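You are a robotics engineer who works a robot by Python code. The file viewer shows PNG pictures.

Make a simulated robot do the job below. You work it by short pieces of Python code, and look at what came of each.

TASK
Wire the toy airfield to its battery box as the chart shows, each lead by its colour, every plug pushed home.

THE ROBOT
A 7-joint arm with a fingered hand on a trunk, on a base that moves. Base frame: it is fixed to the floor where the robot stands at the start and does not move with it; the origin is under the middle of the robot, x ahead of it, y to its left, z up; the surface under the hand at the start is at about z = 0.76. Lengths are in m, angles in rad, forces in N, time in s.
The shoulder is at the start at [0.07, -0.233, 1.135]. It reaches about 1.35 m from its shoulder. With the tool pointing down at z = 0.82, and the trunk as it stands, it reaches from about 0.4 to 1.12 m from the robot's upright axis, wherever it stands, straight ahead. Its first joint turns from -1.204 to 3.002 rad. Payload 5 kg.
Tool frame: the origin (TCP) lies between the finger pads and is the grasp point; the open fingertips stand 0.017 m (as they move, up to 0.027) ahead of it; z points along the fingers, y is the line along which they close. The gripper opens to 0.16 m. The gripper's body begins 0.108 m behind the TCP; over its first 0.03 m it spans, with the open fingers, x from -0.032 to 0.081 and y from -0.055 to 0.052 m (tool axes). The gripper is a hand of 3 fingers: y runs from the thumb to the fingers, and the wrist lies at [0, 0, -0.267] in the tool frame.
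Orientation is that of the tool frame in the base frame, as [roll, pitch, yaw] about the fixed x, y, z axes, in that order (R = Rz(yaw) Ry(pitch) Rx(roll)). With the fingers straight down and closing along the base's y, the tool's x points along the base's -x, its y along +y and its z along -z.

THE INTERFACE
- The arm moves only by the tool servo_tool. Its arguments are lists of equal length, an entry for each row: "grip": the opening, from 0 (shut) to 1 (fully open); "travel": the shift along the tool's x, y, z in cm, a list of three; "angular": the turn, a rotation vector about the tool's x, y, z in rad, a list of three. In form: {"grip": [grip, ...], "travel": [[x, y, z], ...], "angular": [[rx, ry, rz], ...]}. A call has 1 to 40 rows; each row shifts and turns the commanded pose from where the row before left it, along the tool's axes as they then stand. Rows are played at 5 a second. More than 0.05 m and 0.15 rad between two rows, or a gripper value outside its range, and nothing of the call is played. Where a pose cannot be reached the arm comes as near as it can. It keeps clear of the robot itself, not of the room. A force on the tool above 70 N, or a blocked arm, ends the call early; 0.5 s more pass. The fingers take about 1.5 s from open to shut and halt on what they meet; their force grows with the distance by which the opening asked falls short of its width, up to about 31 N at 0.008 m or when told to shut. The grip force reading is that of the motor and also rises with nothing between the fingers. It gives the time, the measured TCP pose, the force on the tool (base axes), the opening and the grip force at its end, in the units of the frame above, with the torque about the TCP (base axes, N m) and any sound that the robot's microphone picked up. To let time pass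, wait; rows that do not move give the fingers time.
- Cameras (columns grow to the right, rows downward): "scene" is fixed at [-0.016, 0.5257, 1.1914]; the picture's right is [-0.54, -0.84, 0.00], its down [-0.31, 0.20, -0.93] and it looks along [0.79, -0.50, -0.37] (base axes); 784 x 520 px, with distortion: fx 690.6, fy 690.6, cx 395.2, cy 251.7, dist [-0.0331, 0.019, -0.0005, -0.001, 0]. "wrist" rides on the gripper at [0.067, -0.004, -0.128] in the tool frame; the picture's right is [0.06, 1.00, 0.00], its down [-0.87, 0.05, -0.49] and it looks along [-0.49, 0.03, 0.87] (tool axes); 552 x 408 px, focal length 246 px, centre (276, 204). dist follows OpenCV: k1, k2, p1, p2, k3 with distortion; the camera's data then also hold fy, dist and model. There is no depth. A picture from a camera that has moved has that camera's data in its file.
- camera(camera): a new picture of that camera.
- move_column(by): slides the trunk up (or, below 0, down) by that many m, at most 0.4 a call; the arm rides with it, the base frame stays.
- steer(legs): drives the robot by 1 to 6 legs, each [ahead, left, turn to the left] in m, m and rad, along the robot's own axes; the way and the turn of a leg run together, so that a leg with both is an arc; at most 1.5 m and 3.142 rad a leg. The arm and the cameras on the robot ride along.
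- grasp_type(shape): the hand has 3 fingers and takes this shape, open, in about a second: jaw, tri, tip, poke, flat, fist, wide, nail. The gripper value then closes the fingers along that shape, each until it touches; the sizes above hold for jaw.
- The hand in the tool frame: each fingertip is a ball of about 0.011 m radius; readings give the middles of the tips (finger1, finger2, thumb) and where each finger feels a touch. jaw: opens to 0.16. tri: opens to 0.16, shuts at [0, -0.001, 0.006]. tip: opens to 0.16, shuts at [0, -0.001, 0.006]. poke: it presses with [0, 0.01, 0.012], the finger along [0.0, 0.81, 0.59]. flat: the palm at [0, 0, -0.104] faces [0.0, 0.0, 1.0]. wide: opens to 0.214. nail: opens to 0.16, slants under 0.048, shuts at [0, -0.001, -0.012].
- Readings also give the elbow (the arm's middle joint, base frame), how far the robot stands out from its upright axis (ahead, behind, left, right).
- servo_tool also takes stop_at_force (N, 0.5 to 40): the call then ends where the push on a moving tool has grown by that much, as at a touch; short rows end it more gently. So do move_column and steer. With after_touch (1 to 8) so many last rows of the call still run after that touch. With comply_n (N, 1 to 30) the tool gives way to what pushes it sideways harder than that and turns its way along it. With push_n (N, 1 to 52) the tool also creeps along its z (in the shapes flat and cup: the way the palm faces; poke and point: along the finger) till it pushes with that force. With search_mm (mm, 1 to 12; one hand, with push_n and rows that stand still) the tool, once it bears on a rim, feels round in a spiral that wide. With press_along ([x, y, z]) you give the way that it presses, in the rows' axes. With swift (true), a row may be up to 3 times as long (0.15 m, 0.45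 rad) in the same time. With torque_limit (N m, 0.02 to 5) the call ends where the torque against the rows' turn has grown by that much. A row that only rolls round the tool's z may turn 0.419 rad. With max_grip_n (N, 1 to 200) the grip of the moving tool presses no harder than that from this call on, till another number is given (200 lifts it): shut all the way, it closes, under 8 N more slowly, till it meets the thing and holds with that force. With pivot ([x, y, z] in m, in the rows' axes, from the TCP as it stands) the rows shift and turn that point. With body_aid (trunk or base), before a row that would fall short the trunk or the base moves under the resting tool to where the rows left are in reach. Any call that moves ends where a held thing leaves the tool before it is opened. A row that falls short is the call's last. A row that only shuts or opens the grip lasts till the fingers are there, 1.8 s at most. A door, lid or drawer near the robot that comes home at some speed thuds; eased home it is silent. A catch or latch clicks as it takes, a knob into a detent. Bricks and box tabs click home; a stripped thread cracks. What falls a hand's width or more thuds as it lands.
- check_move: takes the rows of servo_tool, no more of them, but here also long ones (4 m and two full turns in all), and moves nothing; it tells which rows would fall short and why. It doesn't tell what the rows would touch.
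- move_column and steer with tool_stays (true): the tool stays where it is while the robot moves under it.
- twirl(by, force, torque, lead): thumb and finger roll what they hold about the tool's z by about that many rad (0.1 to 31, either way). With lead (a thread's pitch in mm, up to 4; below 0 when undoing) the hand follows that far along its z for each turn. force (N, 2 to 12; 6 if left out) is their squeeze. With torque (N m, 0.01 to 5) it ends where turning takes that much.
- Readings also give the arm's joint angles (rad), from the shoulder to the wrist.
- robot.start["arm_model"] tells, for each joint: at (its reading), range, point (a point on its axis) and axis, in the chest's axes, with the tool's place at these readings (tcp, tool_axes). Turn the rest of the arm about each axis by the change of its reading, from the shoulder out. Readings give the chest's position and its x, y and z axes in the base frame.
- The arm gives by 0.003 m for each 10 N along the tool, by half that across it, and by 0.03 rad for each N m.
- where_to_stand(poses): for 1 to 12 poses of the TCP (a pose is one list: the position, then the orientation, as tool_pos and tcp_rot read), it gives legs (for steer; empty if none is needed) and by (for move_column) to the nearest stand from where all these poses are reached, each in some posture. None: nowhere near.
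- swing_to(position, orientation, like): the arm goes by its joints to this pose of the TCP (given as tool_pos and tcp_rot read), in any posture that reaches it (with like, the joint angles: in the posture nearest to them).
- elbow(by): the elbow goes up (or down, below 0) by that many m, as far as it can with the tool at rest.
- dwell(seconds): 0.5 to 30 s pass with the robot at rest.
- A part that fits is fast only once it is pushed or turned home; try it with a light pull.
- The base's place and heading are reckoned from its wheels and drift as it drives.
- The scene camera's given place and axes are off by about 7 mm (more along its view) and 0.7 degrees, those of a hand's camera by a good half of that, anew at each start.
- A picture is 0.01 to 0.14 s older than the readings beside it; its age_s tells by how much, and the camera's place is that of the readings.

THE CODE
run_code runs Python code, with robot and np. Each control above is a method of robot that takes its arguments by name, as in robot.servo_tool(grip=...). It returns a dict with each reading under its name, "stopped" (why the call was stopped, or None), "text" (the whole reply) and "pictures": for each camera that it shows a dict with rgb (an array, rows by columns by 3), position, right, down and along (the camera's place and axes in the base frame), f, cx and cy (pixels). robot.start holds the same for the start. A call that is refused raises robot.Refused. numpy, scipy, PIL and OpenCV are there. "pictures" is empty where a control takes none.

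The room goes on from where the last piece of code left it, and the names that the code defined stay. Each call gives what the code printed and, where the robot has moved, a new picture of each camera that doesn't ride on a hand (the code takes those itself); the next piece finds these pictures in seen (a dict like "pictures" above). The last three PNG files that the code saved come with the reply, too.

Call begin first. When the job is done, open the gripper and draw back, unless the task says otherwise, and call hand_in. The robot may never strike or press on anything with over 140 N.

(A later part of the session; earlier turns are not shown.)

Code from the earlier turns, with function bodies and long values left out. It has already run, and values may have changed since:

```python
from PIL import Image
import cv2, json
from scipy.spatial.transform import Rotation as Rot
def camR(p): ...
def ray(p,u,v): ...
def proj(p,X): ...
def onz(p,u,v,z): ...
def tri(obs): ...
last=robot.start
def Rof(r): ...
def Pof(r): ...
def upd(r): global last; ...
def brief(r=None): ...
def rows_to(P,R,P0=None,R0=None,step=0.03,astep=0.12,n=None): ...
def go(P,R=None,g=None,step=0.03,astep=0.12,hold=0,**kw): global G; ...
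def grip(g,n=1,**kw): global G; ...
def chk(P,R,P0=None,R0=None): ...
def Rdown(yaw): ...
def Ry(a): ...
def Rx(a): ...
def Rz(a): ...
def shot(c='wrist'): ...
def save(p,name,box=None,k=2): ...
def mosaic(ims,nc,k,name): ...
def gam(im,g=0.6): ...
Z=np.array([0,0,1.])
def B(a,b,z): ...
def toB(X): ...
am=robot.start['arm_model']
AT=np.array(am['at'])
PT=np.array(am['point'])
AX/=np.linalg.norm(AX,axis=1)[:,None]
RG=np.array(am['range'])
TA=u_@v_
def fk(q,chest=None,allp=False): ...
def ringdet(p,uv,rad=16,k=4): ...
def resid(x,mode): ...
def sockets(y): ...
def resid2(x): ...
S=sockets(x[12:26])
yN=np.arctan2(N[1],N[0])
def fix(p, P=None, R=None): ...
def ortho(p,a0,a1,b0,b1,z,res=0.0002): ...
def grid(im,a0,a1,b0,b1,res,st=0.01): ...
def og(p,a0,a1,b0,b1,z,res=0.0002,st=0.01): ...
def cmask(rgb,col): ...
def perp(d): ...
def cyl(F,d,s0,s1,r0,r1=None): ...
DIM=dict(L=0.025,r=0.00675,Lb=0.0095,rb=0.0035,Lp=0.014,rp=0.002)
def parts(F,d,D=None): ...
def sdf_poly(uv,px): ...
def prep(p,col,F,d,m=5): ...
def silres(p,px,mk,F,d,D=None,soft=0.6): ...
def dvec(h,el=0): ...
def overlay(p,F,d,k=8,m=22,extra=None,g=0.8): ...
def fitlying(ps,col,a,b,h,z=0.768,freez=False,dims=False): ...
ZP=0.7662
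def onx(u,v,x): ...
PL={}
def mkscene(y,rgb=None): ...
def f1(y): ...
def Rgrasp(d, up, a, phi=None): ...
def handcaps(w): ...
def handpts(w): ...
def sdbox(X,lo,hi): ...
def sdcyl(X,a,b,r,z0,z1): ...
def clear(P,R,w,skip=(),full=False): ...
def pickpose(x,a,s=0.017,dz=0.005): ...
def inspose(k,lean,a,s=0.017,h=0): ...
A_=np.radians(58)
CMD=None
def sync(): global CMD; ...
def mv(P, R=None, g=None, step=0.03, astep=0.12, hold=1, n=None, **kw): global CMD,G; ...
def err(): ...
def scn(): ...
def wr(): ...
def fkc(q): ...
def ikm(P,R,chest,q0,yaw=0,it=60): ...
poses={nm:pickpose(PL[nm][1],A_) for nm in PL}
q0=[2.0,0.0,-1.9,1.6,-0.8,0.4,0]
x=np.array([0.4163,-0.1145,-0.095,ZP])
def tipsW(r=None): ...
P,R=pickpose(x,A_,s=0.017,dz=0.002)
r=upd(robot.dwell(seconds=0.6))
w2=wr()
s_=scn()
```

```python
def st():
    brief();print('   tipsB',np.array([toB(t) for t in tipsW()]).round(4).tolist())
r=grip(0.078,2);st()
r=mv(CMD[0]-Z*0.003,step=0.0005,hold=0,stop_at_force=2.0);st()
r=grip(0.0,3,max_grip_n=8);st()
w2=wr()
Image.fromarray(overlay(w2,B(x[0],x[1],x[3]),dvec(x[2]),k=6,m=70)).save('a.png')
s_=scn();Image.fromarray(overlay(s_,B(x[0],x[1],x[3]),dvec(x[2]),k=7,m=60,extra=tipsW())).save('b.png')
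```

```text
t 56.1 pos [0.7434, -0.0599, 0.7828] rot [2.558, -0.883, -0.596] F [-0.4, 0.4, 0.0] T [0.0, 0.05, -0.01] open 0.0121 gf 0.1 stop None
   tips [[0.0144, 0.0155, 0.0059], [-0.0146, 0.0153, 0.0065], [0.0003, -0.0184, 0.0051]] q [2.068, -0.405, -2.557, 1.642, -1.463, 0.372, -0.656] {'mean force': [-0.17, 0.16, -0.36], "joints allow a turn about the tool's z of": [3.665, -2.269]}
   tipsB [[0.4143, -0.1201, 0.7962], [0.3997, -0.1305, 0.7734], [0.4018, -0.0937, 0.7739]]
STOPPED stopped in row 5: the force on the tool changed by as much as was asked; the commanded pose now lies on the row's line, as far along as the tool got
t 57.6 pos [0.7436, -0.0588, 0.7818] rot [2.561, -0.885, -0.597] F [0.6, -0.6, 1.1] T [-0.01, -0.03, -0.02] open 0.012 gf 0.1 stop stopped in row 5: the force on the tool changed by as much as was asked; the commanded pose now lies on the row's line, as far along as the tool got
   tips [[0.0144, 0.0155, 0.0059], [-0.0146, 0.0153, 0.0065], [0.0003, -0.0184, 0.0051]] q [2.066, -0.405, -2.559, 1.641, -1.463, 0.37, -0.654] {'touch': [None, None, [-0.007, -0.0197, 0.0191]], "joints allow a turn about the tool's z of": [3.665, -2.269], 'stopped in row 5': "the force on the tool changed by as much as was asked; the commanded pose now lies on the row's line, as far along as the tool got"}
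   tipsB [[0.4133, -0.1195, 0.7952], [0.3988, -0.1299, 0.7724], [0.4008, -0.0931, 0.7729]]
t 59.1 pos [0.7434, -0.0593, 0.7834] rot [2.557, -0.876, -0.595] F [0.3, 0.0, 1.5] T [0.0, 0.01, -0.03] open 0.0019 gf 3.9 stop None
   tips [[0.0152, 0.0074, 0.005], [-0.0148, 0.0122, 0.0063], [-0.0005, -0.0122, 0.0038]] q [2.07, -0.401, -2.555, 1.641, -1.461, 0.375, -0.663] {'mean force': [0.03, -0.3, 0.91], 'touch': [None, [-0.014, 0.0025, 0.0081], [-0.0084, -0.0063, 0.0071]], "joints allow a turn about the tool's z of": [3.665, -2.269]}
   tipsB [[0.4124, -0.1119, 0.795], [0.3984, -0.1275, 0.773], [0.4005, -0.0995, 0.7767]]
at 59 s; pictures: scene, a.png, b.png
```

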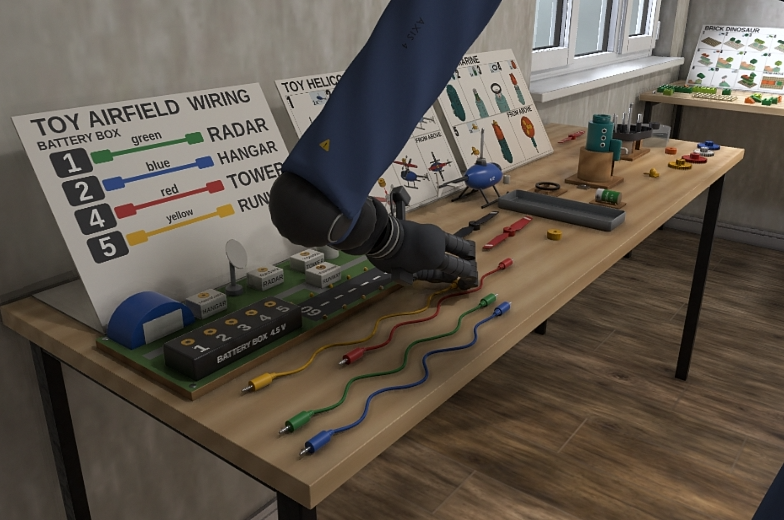

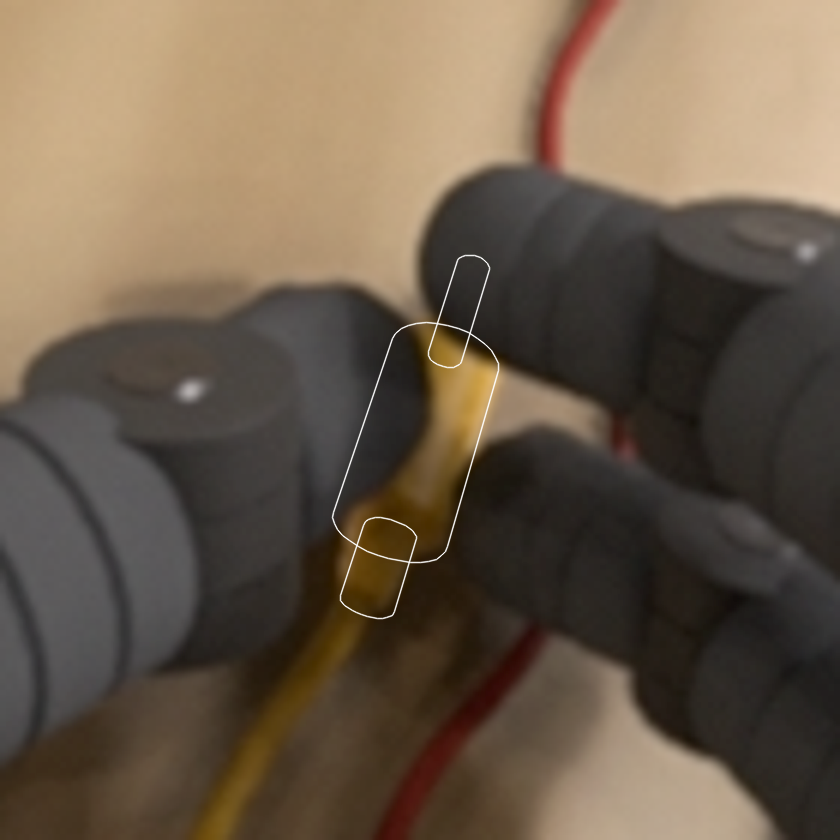

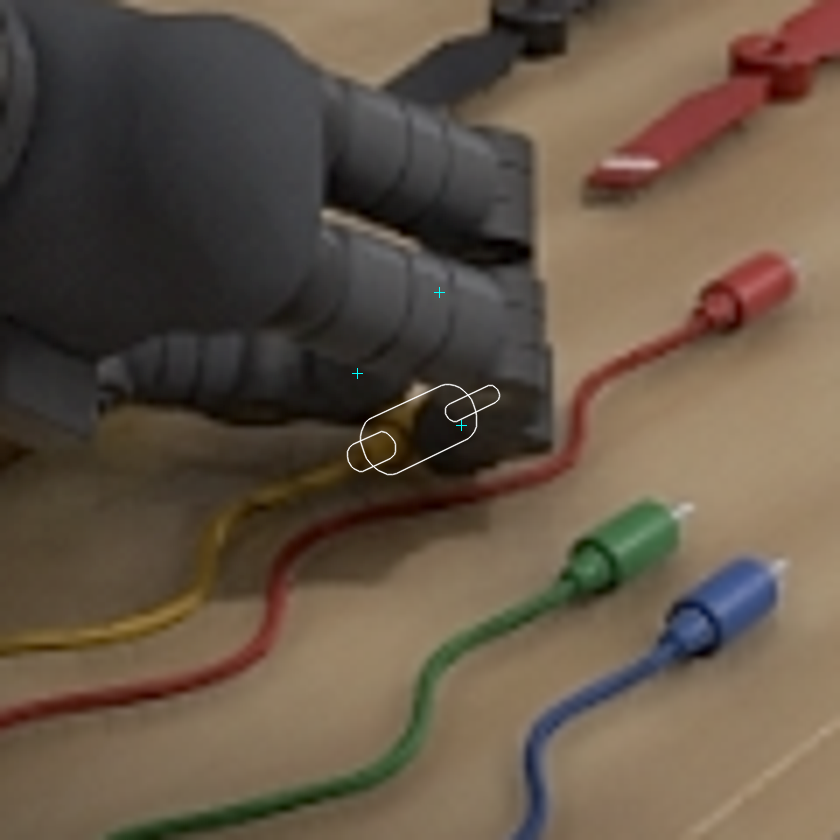

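```python
r=mv(CMD[0]+Z*0.015,step=0.004,hold=3);st()
w2=wr()
Image.fromarray(overlay(w2,B(x[0],x[1],x[3]+0.015),dvec(x[2]),k=6,m=70)).save('a.png')
s_=scn();Image.fromarray(overlay(s_,B(x[0],x[1],x[3]+0.015),dvec(x[2]),k=7,m=60,extra=tipsW())).save('b.png')
```

```text
STOPPED stopped in row 4: the held thing left the tool; the commanded pose is now the measured one
t 60.3 pos [0.743, -0.057, 0.7903] rot [2.557, -0.876, -0.597] F [-0.2, -0.5, 0.2] T [0.01, 0.0, 0.01] open 0.0 gf 5.3 stop stopped in row 4: the held thing left the tool; the commanded pose is now the measured one
   tips [[0.0148, 0.0063, 0.0054], [-0.0154, 0.0077, 0.0053], [0.0004, -0.0091, 0.0033]] q [2.08, -0.4, -2.548, 1.642, -1.466, 0.38, -0.672] {"joints allow a turn about the tool's z of": [3.665, -2.269], 'stopped in row 4': 'the held thing left the tool; the commanded pose is now the measured one'}
   tipsB [[0.4101, -0.1107, 0.801], [0.3943, -0.1231, 0.7784], [0.3987, -0.1015, 0.7856]]
at 60 s; pictures: scene, a.png, b.png
```

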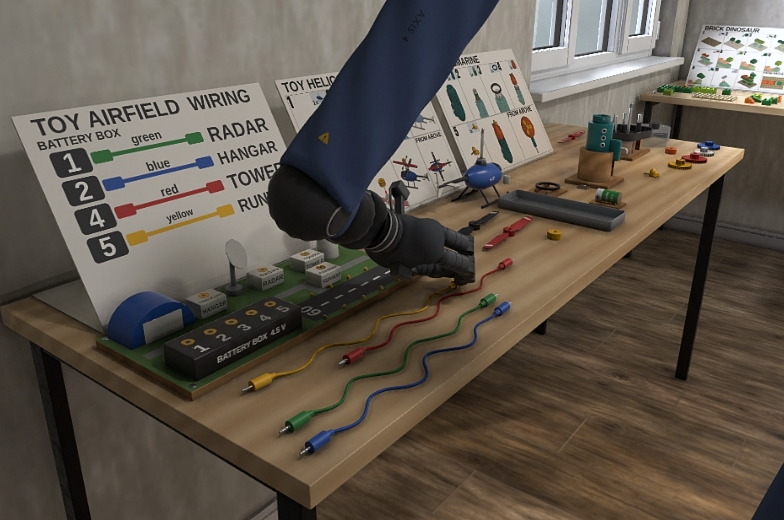

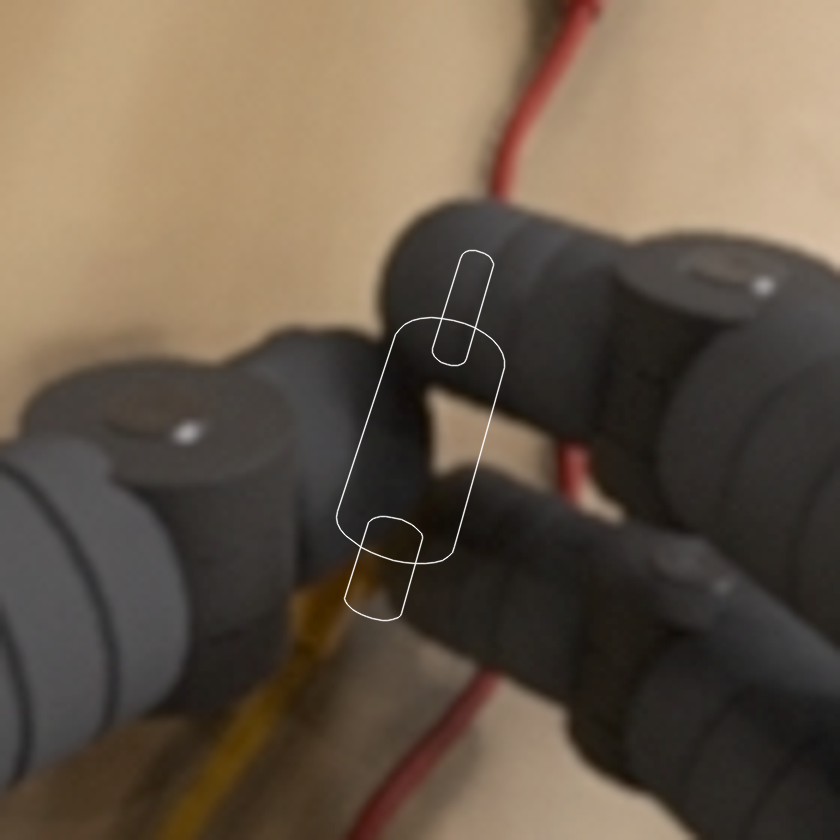

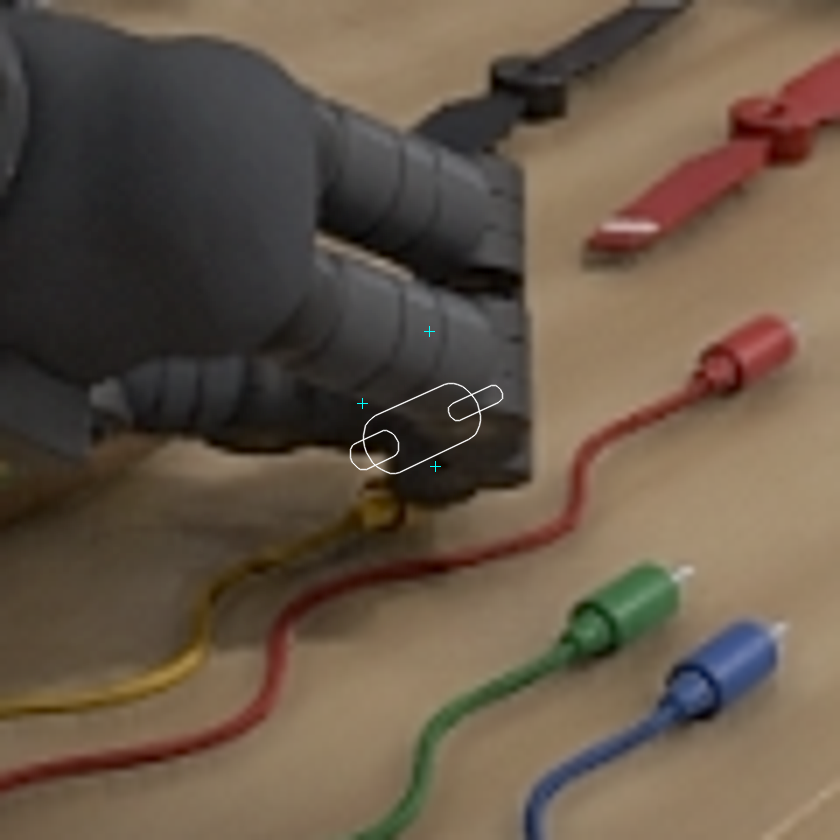

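```python
mv(CMD[0]+Z*0.08,g=0.15)
def Rlevel(lean,roll=0,el=0):
    z=-dvec(lean);x=Z.copy();return np.array([x,np.cross(z,x),z]).T@Ry(-el)@Rz(roll)
poses={}
for k,ln in [('5',-90),('5',-60),('4',-90),('4',-115),('2',-90),('2',-65),('1',-90),('1',-115)]:
    poses[k+'_'+str(ln)]=(S[k]+Z*0.026,Rlevel(np.radians(ln)))
for nm in ['yR','bR','rR','yL','bL']:
    x_=PL[nm][1];d=dvec(x_[2]);poses[nm]=(B(x_[0],x_[1],0.762),Rdown(np.arctan2(-d[1],-d[0])))
print(list(poses))
for dy,dx in [(0,0),(0.2,0),(0.2,-0.2),(0,-0.2)]:
  for dz in (-0.2,0,0.2):
    out=[];q7s=[]
    for nm,(P,R) in poses.items():
        best=(-9,0)
        for q7 in (-2.5,0,2.5):
            q,m,e=ikm(P,R,np.array([0.005+dx,dy,1.135+dz]),q0[:6]+[q7],it=40)
            if e<0.002: best=max(best,(m,q[6]))
        out.append(best)
    out=np.array(out);print(dx,dy,dz,np.round(out[:,0],2),np.round(out[:,1],1))
for nm,(P,R) in list(poses.items())[:8]:
    t=robot.where_to_stand(poses=[list(P)+list(Rot.from_matrix(R).as_euler('xyz'))]);print(nm,t['text'][:200])
```

```text
['5_-90', '5_-60', '4_-90', '4_-115', '2_-90', '2_-65', '1_-90', '1_-115', 'yR', 'bR', 'rR', 'yL', 'bL']
0 0 -0.2 [ 0.37  0.35  0.4  -0.26  0.14  0.4   0.16 -0.34  0.33  0.23  0.3   0.23  0.25] [-2.1  2.7 -2.2 -0.4  2.9  2.5  2.8 -0.5  2.7  2.8  2.4 -0.1  0.1]
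0 0 0 [ 0.43  0.52  0.37 -0.17  0.27  0.56  0.24 -0.12  0.33  0.23  0.35  0.2   0.19] [ 1.6  2.4  1.6  3.2 -1.9  2.3 -1.9  3.1  2.7  2.8  2.5 -0.1  0.1]
0 0 0.2 [ 0.49  0.68  0.47  0.02  0.4   0.68  0.35 -0.15  0.39  0.37  0.41  0.19  0.18] [ 1.9  2.3  1.9 -1.9  1.8  2.2  1.8  3.2  2.6  2.6  2.3 -0.2 -0. ]
0 0.2 -0.2 [ 0.15  0.13  0.15 -0.2   0.18  0.19  0.19 -0.26  0.25  0.25  0.18  0.49  0.32] [ 1.9  2.9  1.6 -0.   1.2  2.7 -2.2 -0.1  2.4  2.4  2.1 -0.1  0.1]
0 0.2 0 [ 0.33  0.41  0.33 -0.35  0.35  0.36  0.37 -0.4   0.32  0.31  0.28  0.46  0.33] [ 1.9  2.6  1.8  0.3  1.6  2.4  1.5  3.4  2.4  2.4  2.1 -0.1  0.1]
0 0.2 0.2 [ 0.58  0.57  0.57  0.11  0.54  0.67  0.53 -0.09  0.4   0.39  0.4   0.43  0.42] [ 2.   2.4  2.   1.6  1.9  2.3  1.8 -1.9  2.3  2.3  2.  -0.2 -0.1]
-0.2 0.2 -0.2 [0.53 0.23 0.55 0.34 0.55 0.31 0.56 0.26 0.22 0.25 0.16 0.38 0.46] [ 2.5  2.8  2.4  2.7  2.4  2.7  2.3  2.7  2.   2.1  1.8 -0.5 -0.3]
-0.2 0.2 0 [0.61 0.42 0.65 0.38 0.71 0.49 0.68 0.29 0.31 0.33 0.28 0.4  0.45] [ 2.4  2.6  2.4 -1.9  2.3  2.5  2.2 -2.   2.1  2.2  1.8 -0.5 -0.3]
-0.2 0.2 0.2 [0.65 0.55 0.68 0.19 0.7  0.58 0.66 0.27 0.39 0.41 0.38 0.42 0.44] [ 2.4  2.5  2.3  2.1  2.3  2.4  2.2 -1.8  2.   2.1  1.8 -0.6 -0.4]
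-0.2 0 -0.2 [0.65 0.45 0.61 0.35 0.52 0.55 0.47 0.24 0.28 0.33 0.24 0.08 0.21] [ 2.3  2.6  2.3  2.6  2.3  2.5  2.3  2.7  2.3  2.4  2.1 -0.5 -0.3]
-0.2 0 0 [0.64 0.56 0.6  0.32 0.5  0.62 0.45 0.17 0.34 0.37 0.32 0.11 0.21] [ 2.3  2.4  2.3 -2.   2.3  2.4  2.3 -2.   2.3  2.4  2.1 -0.5 -0.3]
-0.2 0 0.2 [0.56 0.63 0.51 0.22 0.42 0.57 0.37 0.08 0.38 0.41 0.38 0.06 0.19] [ 2.3  2.4  2.3  2.5  2.3  2.3  2.3  2.6  2.2  2.3  2.  -0.7 -0.4]
5_-90 legs: []
by: 0.0
5_-60 legs: []
by: 0.0
4_-90 legs: []
by: 0.0
4_-115 legs: [[0.0, 0.0, -0.262]]
by: 0.0
2_-90 legs: []
by: 0.0
2_-65 legs: []
by: 0.0
1_-90 legs: []
by: 0.0
1_-115 legs: []
by: 0.1
at 61 s; pictures: scene
```

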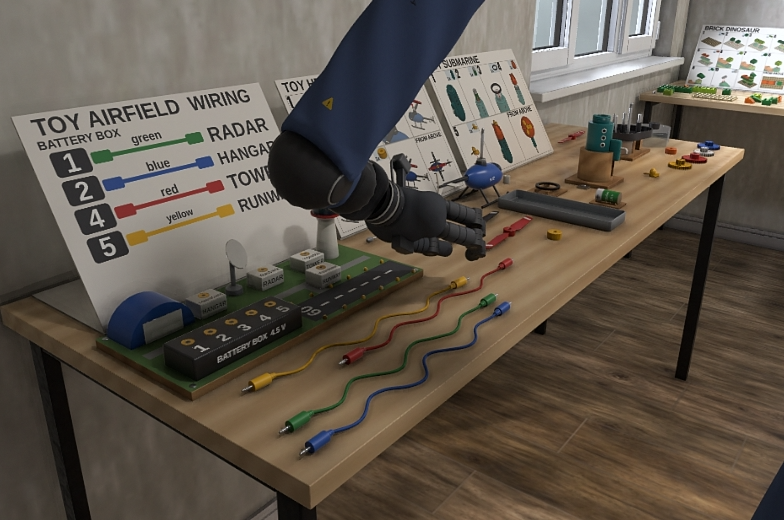

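```python
import warnings;warnings.filterwarnings('ignore')
rng=np.random.default_rng(0)
for nm in ['5_-90','4_-115','2_-65','1_-115']:
  P,R=poses[nm]
  for ch in ([0.005,0,1.135],[0.005,0,1.4],[-0.15,0.15,1.3]):
    sols=[]
    for t in range(10):
        q,m,e=ikm(P,R,np.array(ch),np.array(q0)+rng.normal(0,1,7)*[.4,.4,.6,.3,.6,.9,1.5],it=80)
        if e<0.002 and m>0 and not any(np.abs(q-s).max()<0.4 for s in sols):
            sols.append(q);print(nm,ch,q.round(2),round(m,2),'elbow',(fkc(q)[2][3]+ch).round(2))
```

```text
5_-90 [0.005, 0, 1.135] [ 0.4   0.12 -1.14  1.98  0.85 -0.62  1.52] 0.52 elbow [ 0.31 -0.27  0.63]
5_-90 [0.005, 0, 1.135] [ 1.68 -0.04 -2.2   1.97 -0.93 -1.7  -1.58] 0.31 elbow [ 0.63 -0.18  1.18]
5_-90 [0.005, 0, 1.4] [ 1.33 -0.3  -2.55  1.48 -1.26 -1.76 -0.96] 0.01 elbow [ 0.58 -0.05  1.24]
5_-90 [0.005, 0, 1.4] [ 0.27  0.14 -1.18  1.56  0.77 -0.19  1.82] 0.55 elbow [ 0.23 -0.28  0.86]
5_-90 [-0.15, 0.15, 1.3] [ 0.59  0.42 -1.26  1.63  0.67 -0.39  2.17] 0.8 elbow [ 0.22 -0.28  0.87]
4_-115 [0.005, 0, 1.135] [ 0.2  -0.3  -1.03  1.75  1.2  -0.24  1.09] 0.1 elbow [ 0.2  -0.04  0.62]
4_-115 [-0.15, 0.15, 1.3] [ 1.39  0.02 -2.21  1.52 -0.83 -1.71 -1.66] 0.29 elbow [ 0.46 -0.06  1.18]
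4_-115 [-0.15, 0.15, 1.3] [ 0.34 -0.01 -0.93  1.5   0.99 -0.3   1.6 ] 0.39 elbow [ 0.12 -0.05  0.78]
2_-65 [0.005, 0, 1.135] [ 0.62  0.27 -1.25  1.96  0.35 -0.57  2.08] 0.55 elbow [ 0.4  -0.35  0.7 ]
2_-65 [0.005, 0, 1.4] [ 0.36  0.21 -1.2   1.55  0.35 -0.08  1.98] 0.61 elbow [ 0.28 -0.31  0.89]
2_-65 [-0.15, 0.15, 1.3] [ 0.55  0.41 -1.09  1.6   0.15 -0.09  2.24] 0.76 elbow [ 0.21 -0.27  0.86]
at 61 s; pictures: none, as the robot has not moved
```

```python
mv(B(0.36,-0.11,0.90),Rdown(yN-np.pi/2));err()
r=upd(robot.move_column(by=0.25,tool_stays=True));brief();err()
mv(B(0.38,-0.11,0.88),Rdown(yN+np.pi));err()
r=upd(robot.grasp_type(shape='nail'));G=1
d=dvec(x[2]);R=Rdown(np.arctan2(-d[1],-d[0]))
print(chk(B(0.40,-0.113,0.82),R))
mv(B(0.40,-0.113,0.82),R,g=0.145,hold=4);brief();err();w1=wr()
def cmask(rgb,col):
    f=rgb.astype(np.float32)+1;r,g,b=f[...,0],f[...,1],f[...,2]
    if col=='yellow': m=((0.68-b/g)/0.36)*(g/r>0.55)*(r>g)*np.clip((r-b)/35,0,1)
    if col=='red': m=((r-g)/(r+15)-0.25)/0.3
    if col=='green': m=((g-r)/(g+15)+0.12)/0.5
    if col=='blue': m=((b-r)/(b+15)+0.3)/0.8
    return np.clip(m,0,1)
x=fitlying([w1],'yellow',*x[:3],z=ZP)[:4];print(x)
Image.fromarray(overlay(w1,B(x[0],x[1],x[3]),dvec(x[2]),k=8,m=50)).save('a.png');save(w1,'w.png')
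```

```text
meas-cmd mm (a,b,z) [  1.4   0.8 -41.5] rot [ 0.0036 -0.003  -0.0023]
t 68.0 pos [0.7303, -0.0257, 0.8568] rot [-3.139, 0.003, -1.207] F [0.8, 0.2, 0.1] T [0.0, 0.03, 0.0] open 0.0232 gf 0.1 stop None
   tips [[0.0153, 0.0232, 0.006], [-0.0146, 0.0217, 0.0065], [0.0002, -0.0239, 0.0046]] q [1.859, 0.236, -2.313, 1.78, -0.862, 0.138, -0.445] {}
   meas-cmd mm (a,b,z) [  3.2  -0.6 -43.2] rot [ 0.0026 -0.003  -0.0023]
   meas-cmd mm (a,b,z) [  1.7  -0.5 -42.5] rot [-0.0036 -0.003  -0.0061]
every row is in reach
fingertips at the last pose, as now bent (base frame): [[0.823, -0.023, 0.813], [0.831, -0.052, 0.814], [0.654, -0.084, 0.815]]
t 76.7 pos [0.7412, -0.0617, 0.778] rot [-3.138, -0.005, 1.843] F [-0.1, -0.1, -0.5] T [-0.01, 0.02, -0.01] open 0.0231 gf 0.0 stop None
   tips [[0.015, 0.022, -0.0113], [-0.0152, 0.022, -0.0125], [-0.0004, -0.0238, -0.0142]] q [1.466, 0.426, -1.887, 1.653, -1.218, -0.126, 2.519] {'mean force': [0.17, -0.04, -0.04], "joints allow a turn about the tool's z of": [0.524, -5.76]}
   meas-cmd mm (a,b,z) [  0.7  -0.2 -42. ] rot [ 0.0036  0.005  -0.0057]
[ 0.4143 -0.1132 -0.1343  0.7662]
at 77 s; pictures: scene, a.png, w.png
```

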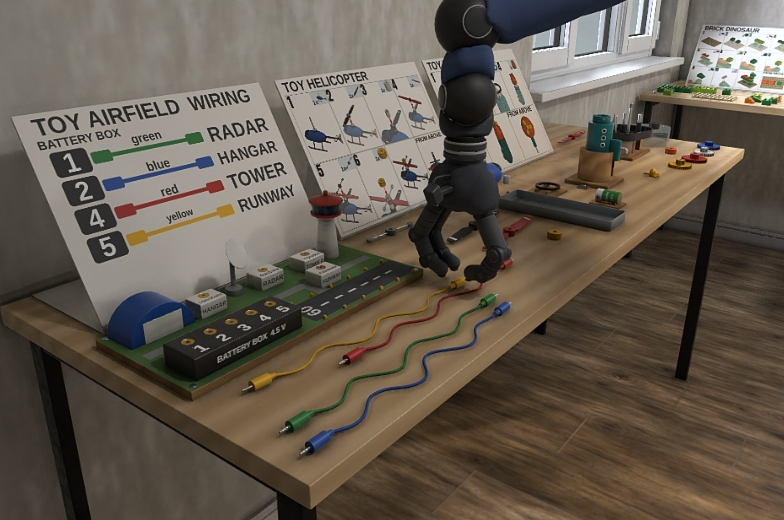

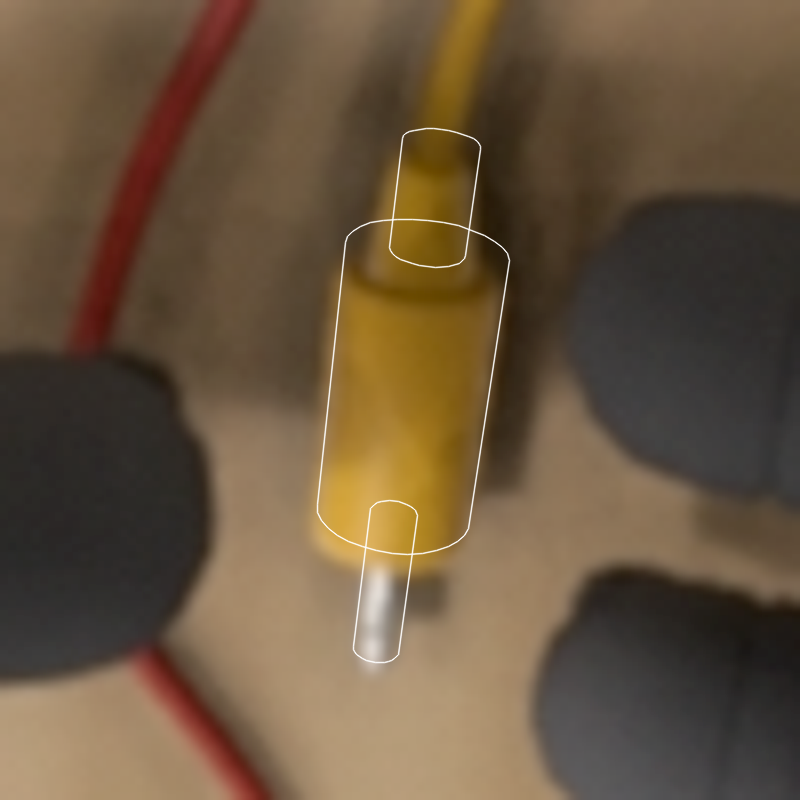

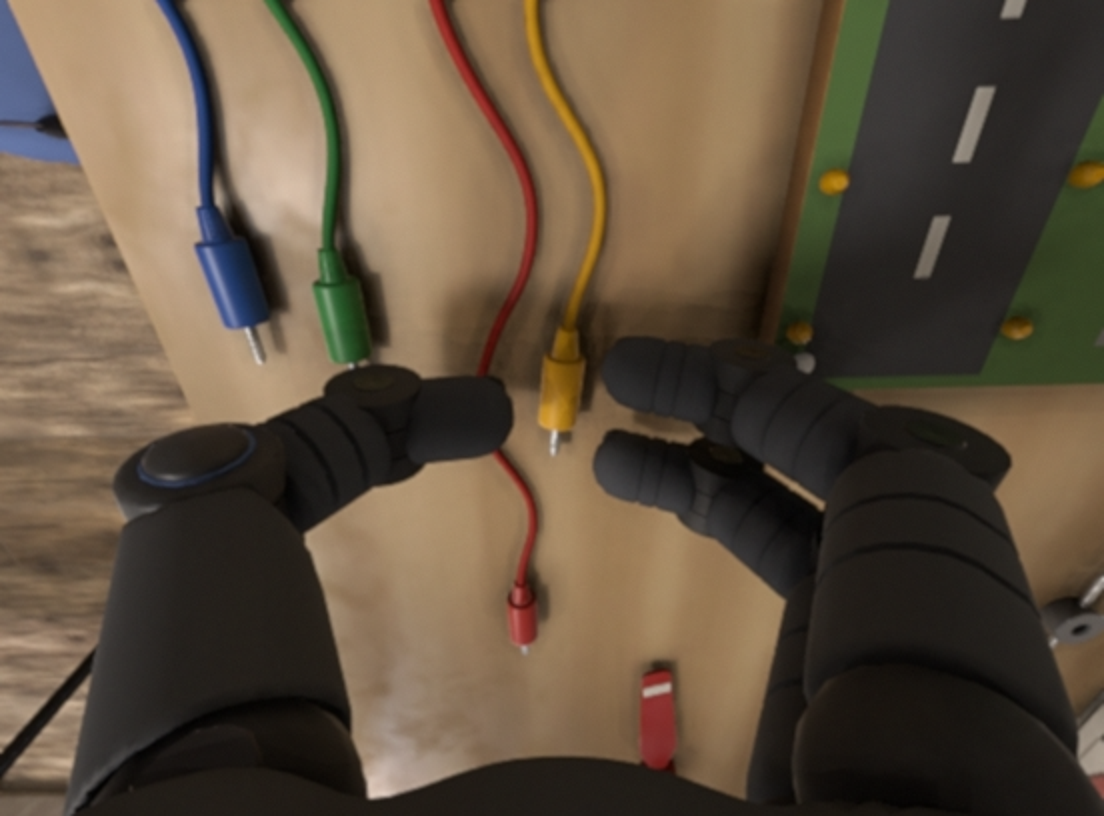

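```python
class Halt(Exception): pass
def mv(P,R=None,g=None,step=0.03,astep=0.12,hold=1,n=None,tol=0.006,**kw):
    global G,CMD
    if g is not None: G=g
    R=CMD[1] if R is None else R
    T,A=rows_to(P,R,CMD[0],CMD[1],step=step,astep=astep,n=n)
    T+= [[0,0,0]]*hold; A+=[[0,0,0]]*hold
    for i in range(0,len(T),40):
        r=upd(robot.servo_tool(grip=[G]*len(T[i:i+40]),travel=T[i:i+40],angular=A[i:i+40],**kw))
        if r['stopped']:
            print('STOPPED',r['stopped'][:90]);sync()
            if not any(k in kw for k in ('stop_at_force','push_n')): brief();raise Halt()
            return r
    CMD=(np.array(P,float),R)
    if 'push_n' in kw or 'comply_n' in kw: sync();return r
    if np.linalg.norm(Pof(last)-CMD[0])>tol or Rot.from_matrix(CMD[1].T@Rof(last)).magnitude()>0.035 or 'out of reach' in r['text']:
        err();print(r['text']);sync();raise Halt()
    return r
def parts(F,d,D=None):
    D=D or DIM
    return [cyl(F,d,0,D['L'],D['r']),cyl(F,d,D['L'],D['L']+D['Lb'],0.004,0.0028),cyl(F,d,-D['Lp'],0,D['rp'])]
def prep(p,col,F,d,m=5):
    pr=parts(F,d);uv=proj(p,np.vstack(pr[:2]));H,W=p['rgb'].shape[:2]
    lo=np.maximum(uv.min(0)-m,0).astype(int);hi=np.minimum(uv.max(0)+m,[W-1,H-1]).astype(int)
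    xx,yy=np.meshgrid(np.arange(lo[0],hi[0]+1),np.arange(lo[1],hi[1]+1));px=np.stack([xx.ravel(),yy.ravel()],1)
    if len(px)==0: return px.astype(float),np.zeros(0)
    keep=(sdf_poly(proj(p,cyl(F,d,0.031,0.06,0.005,0.012)),px)>0)&(sdf_poly(proj(p,pr[2]),px)>0.5)
    px=px[keep]
    return px.astype(float),cmask(p['rgb'],col)[px[:,1],px[:,0]]
sync()
x=fitlying([w1],'yellow',*x[:3],z=ZP)[:4];print(x)
Image.fromarray(overlay(w1,B(x[0],x[1],x[3]),dvec(x[2]),k=8,m=50)).save('a.png')
def nailpose(x,s,z):
    d=dvec(x[2]);R=Rdown(np.arctan2(-d[1],-d[0]));return B(x[0],x[1],z)-d*s,R
P,R=nailpose(x,0.019,0.768)
mv(P,R,step=0.004,hold=2);st();err()
r=mv(P-Z*0.012,step=0.0015,hold=0,stop_at_force=2.5);st()
w2=wr()
Image.fromarray(overlay(w2,B(x[0],x[1],x[3]),dvec(x[2]),k=6,m=70)).save('b.png')
```

```text
[ 0.4152 -0.1135 -0.1486  0.7662]
t 77.8 pos [0.7431, -0.0588, 0.7684] rot [3.134, 0.004, 1.784] F [0.6, 0.0, 0.8] T [-0.01, 0.02, 0.01] open 0.0231 gf 0.1 stop None
   tips [[0.015, 0.022, -0.0113], [-0.0152, 0.022, -0.0125], [-0.0004, -0.0238, -0.0142]] q [1.45, 0.414, -1.883, 1.637, -1.218, -0.148, 2.576] {'mean force': [0.2, -0.27, 0.32], "joints allow a turn about the tool's z of": [0.524, -5.76]}
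   tipsB [[0.387, -0.0865, 0.7798], [0.4169, -0.0909, 0.7811], [0.3955, -0.1341, 0.7824]]
   meas-cmd mm (a,b,z) [2.2 0.3 0.4] rot [-0.0076 -0.004  -0.0003]
STOPPED stopped in row 9: the force on the tool changed by as much as was asked; the commanded pos
t 80.0 pos [0.7425, -0.0586, 0.7601] rot [3.136, 0.003, 1.786] F [-0.1, -0.5, 1.7] T [0.01, 0.05, 0.0] open 0.0228 gf 0.1 stop stopped in row 9: the force on the tool changed by as much as was asked; the commanded pose now lies on the row's line, as far along as the tool got
   tips [[0.015, 0.022, -0.0113], [-0.0152, 0.022, -0.0125], [0.0002, -0.0226, -0.0128]] q [1.44, 0.41, -1.883, 1.627, -1.215, -0.152, 2.567] {"joints allow a turn about the tool's z of": [0.524, -5.76], 'stopped in row 9': "the force on the tool changed by as much as was asked; the commanded pose now lies on the row's line, as far along as the tool got"}
   tipsB [[0.3866, -0.087, 0.7715], [0.4164, -0.0914, 0.7728], [0.3947, -0.1333, 0.7728]]
at 80 s; pictures: scene, a.png, b.png
```

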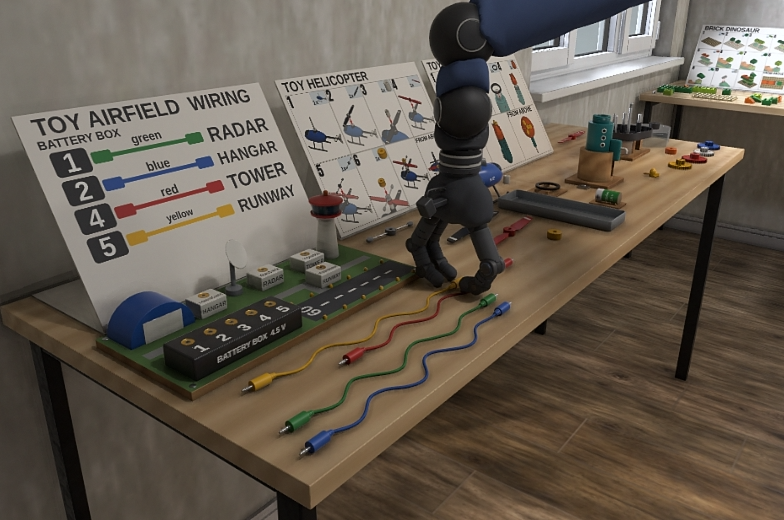

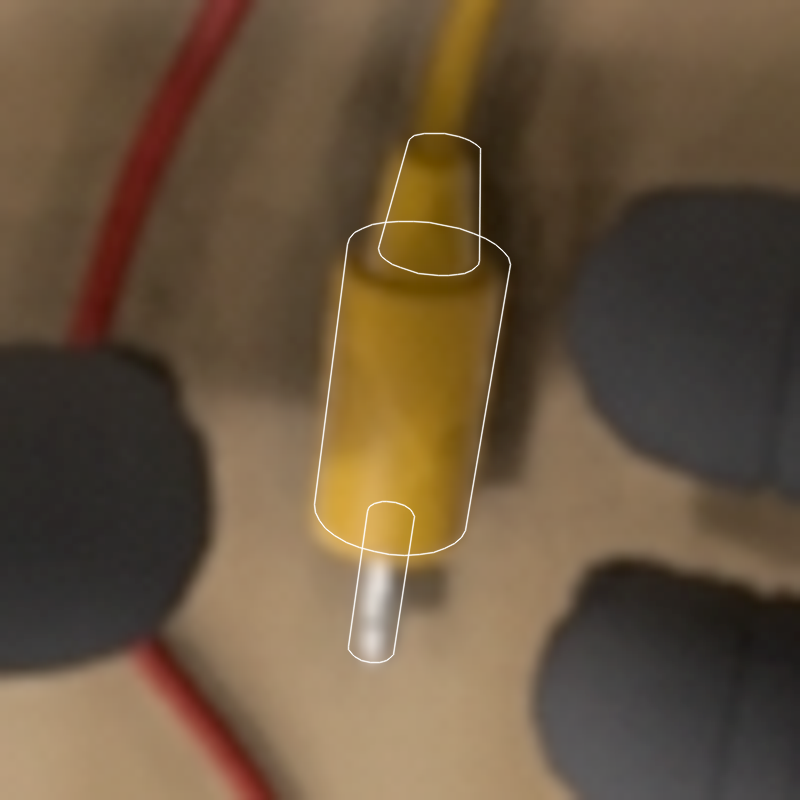

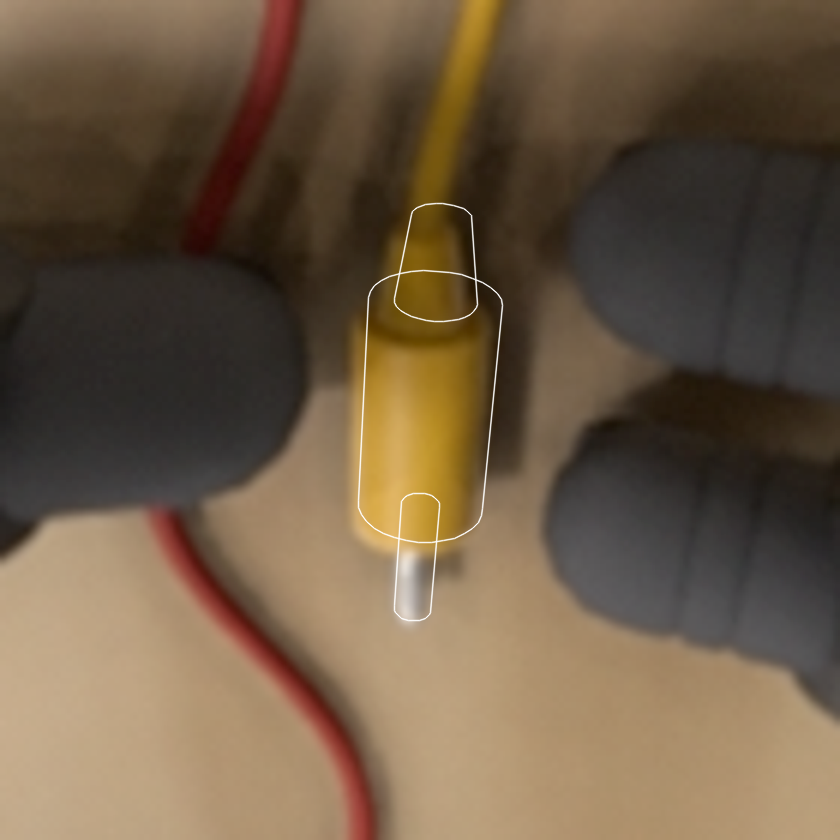

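```python
r=grip(0.0,3,max_grip_n=5,push_n=3);sync();st()
w2=wr()
r=mv(CMD[0]+Z*0.024,step=0.008,hold=3);st()
w3=wr()
def crop(p,X,k=6,m=70,g=0.75):
    c=proj(p,X);x0,y0=int(c[0])-m,int(c[1])-m
    return gam(np.array(Image.fromarray(p['rgb']).crop((x0,y0,x0+2*m,y0+2*m)).resize((2*m*k,2*m*k),Image.BICUBIC)),g)
mosaic([crop(p,p['tcp']) for p in (w2,w3)],2,1,'a.png')
s_=scn();Image.fromarray(crop(s_,Pof(last),8,50)).save('b.png')
```

```text
t 81.8 pos [0.7424, -0.0583, 0.76] rot [3.134, 0.004, 1.786] F [-0.3, 0.4, 3.5] T [0.02, 0.02, -0.03] open 0.0039 gf 5.0 stop None
   tips [[0.015, 0.0098, -0.0119], [-0.0146, 0.0125, -0.0121], [-0.0011, -0.0149, -0.013]] q [1.44, 0.41, -1.883, 1.627, -1.213, -0.154, 2.567] {'mean force': [-0.54, 0.42, 2.32], 'touch': [[0.0119, 0.0023, -0.0062], [-0.0152, 0.0045, -0.0075], [-0.0007, -0.0064, -0.0093]], "joints allow a turn about the tool's z of": [0.524, -5.76]}
   tipsB [[0.3845, -0.0991, 0.7719], [0.4141, -0.1007, 0.7723], [0.3968, -0.1258, 0.7729]]
t 83.3 pos [0.7427, -0.0574, 0.7826] rot [3.134, 0.004, 1.786] F [-0.8, -0.3, 0.3] T [-0.01, 0.0, -0.02] open 0.0029 gf 5.3 stop None
   tips [[0.015, 0.0098, -0.0119], [-0.0146, 0.0125, -0.0121], [-0.0011, -0.0149, -0.013]] q [1.459, 0.419, -1.866, 1.651, -1.241, -0.141, 2.585] {'mean force': [0.25, 0.16, 0.09], 'touch': [[0.0108, 0.0024, -0.0055], [-0.0138, 0.0041, -0.0079], [-0.0019, -0.0067, -0.0068]], "joints allow a turn about the tool's z of": [0.349, -5.76]}
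   tipsB [[0.3837, -0.0985, 0.7945], [0.4134, -0.1001, 0.7949], [0.396, -0.1252, 0.7955]]
at 83 s; pictures: scene, a.png, b.png
```

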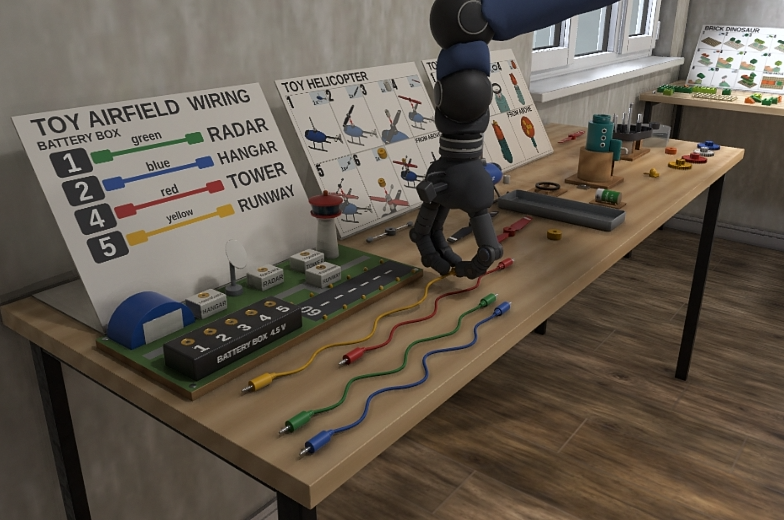

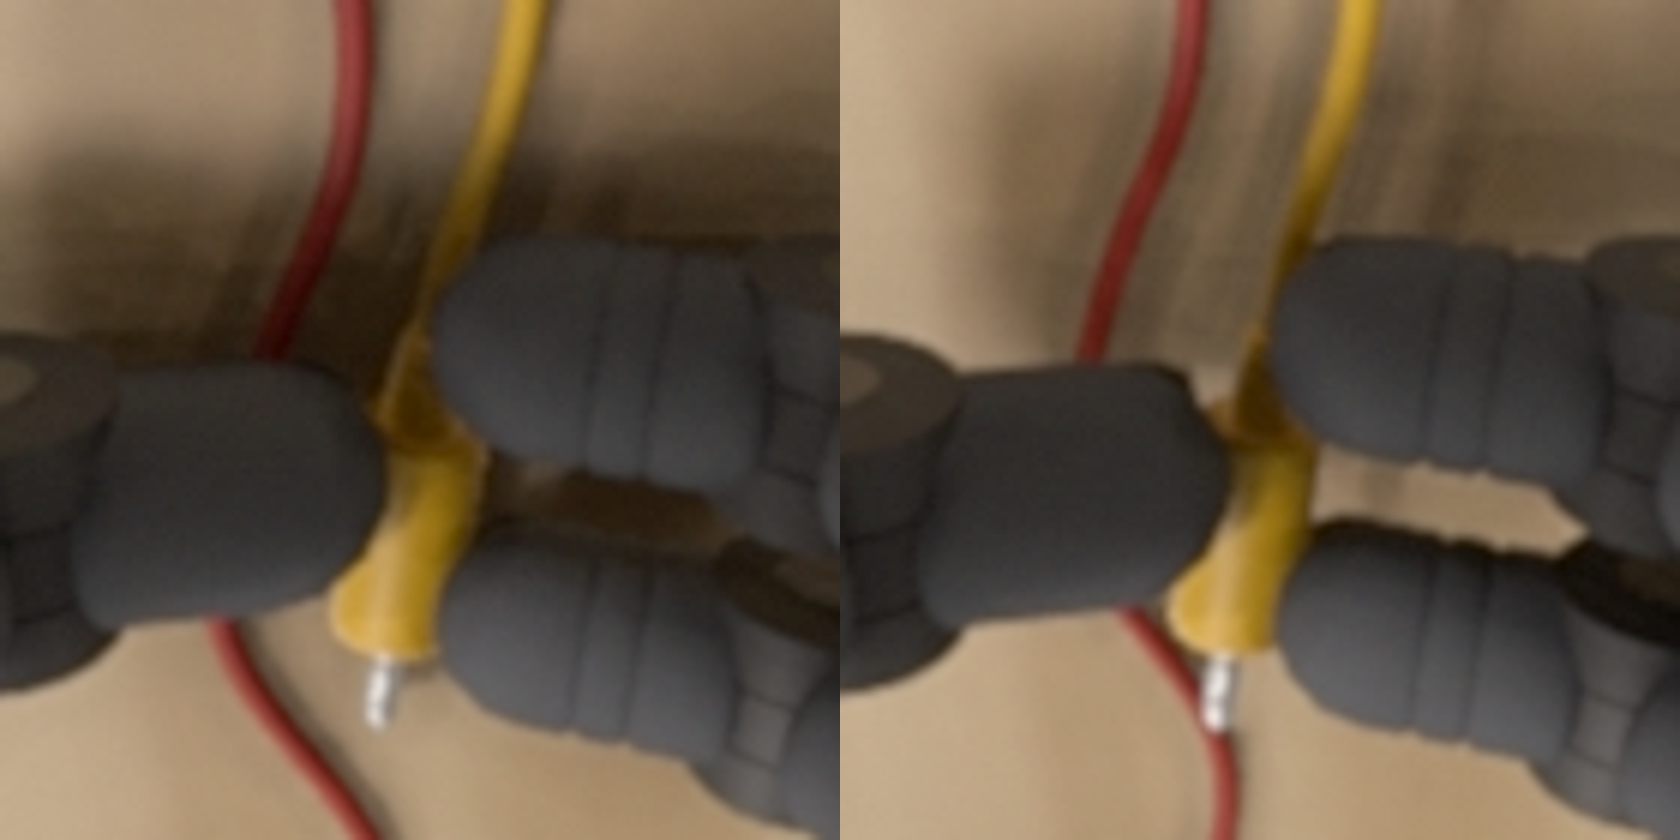

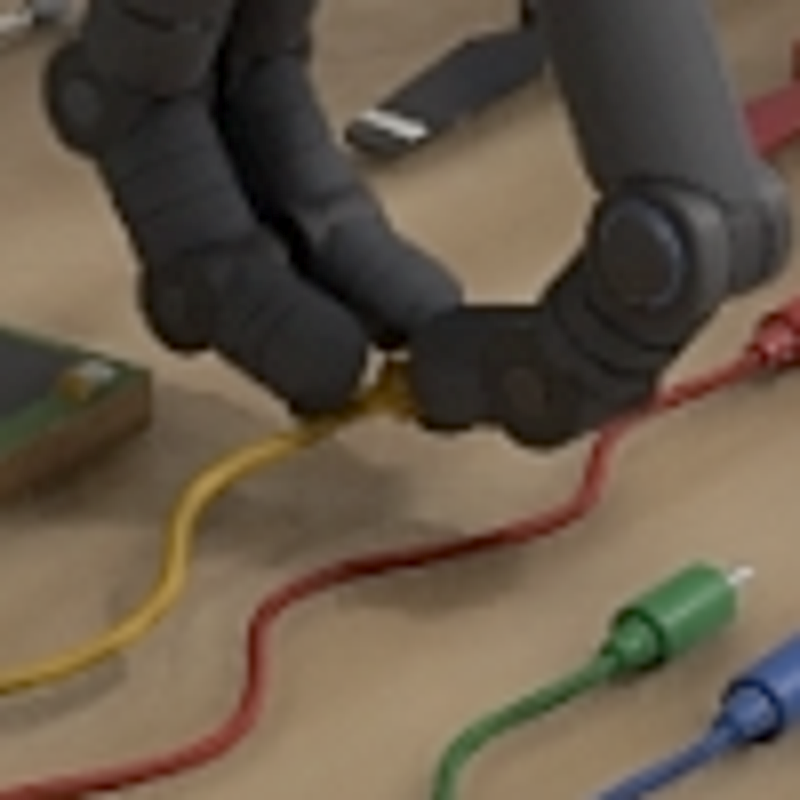

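```python
r=grip(0.0,4,max_grip_n=12);st()
w3=wr()
r=mv(B(0.34,-0.11,0.86),step=0.015,hold=2);st();w4=wr()
mosaic([crop(p,p['tcp']) for p in (w3,w4)],2,1,'a.png')
def chkpath(way,astep=0.2):
    P0,R0=CMD;T=[];A=[]
    for P,R in way:
        t,a=rows_to(P,R,P0,R0,step=0.06,astep=astep);T+=t;A+=a;P0,R0=P,R
    r=robot.check_move(grip=[G]*len(T),travel=T,angular=A);return len(T),r['text'].split('\nfingertips')[0]
for ln in (-45,-70,-90,-110):
    print(ln,chkpath([(B(0.28,-0.08,0.90),Rlevel(np.radians(-20))),(S['5']+Z*0.07,Rlevel(np.radians(ln))),(S['5']+Z*0.025,Rlevel(np.radians(ln)))]))
```

```text
t 84.2 pos [0.7427, -0.0574, 0.7826] rot [3.134, 0.004, 1.786] F [-0.6, 0.5, -0.4] T [0.0, 0.02, 0.01] open 0.002 gf 11.9 stop None
   tips [[0.0146, 0.0093, -0.0118], [-0.0146, 0.0125, -0.0121], [-0.0011, -0.0149, -0.013]] q [1.461, 0.417, -1.866, 1.651, -1.241, -0.141, 2.585] {'mean force': [0.14, 0.16, -0.18], 'touch': [[0.01, 0.0021, -0.0046], [-0.0126, 0.0038, -0.0065], [-0.0027, -0.007, -0.0061]], "joints allow a turn about the tool's z of": [0.349, -5.76]}
   tipsB [[0.384, -0.099, 0.7944], [0.4134, -0.1001, 0.7949], [0.396, -0.1252, 0.7955]]
t 86.2 pos [0.7242, -0.0024, 0.8599] rot [3.134, 0.004, 1.786] F [0.4, 0.3, 0.3] T [-0.02, 0.0, 0.01] open 0.0019 gf 11.9 stop None
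   tips [[0.0146, 0.0093, -0.0118], [-0.0146, 0.0125, -0.0121], [-0.0011, -0.0149, -0.013]] q [1.6, 0.351, -1.88, 1.745, -1.274, -0.037, 2.745] {'mean force': [-0.54, 0.22, 0.19], 'touch': [[0.0113, 0.002, -0.005], [-0.0128, 0.0032, -0.0069], [-0.0033, -0.0062, -0.0062]], "joints allow a turn about the tool's z of": [0.349, -5.934]}
   tipsB [[0.3261, -0.0969, 0.8717], [0.3554, -0.0979, 0.8722], [0.3381, -0.1231, 0.8728]]
-45 (12, 'every row is in reach')
-70 (14, 'every row is in reach')
-90 (16, 'every row is in reach')
-110 (17, 'every row is in reach')
at 86 s; pictures: scene, a.png
```

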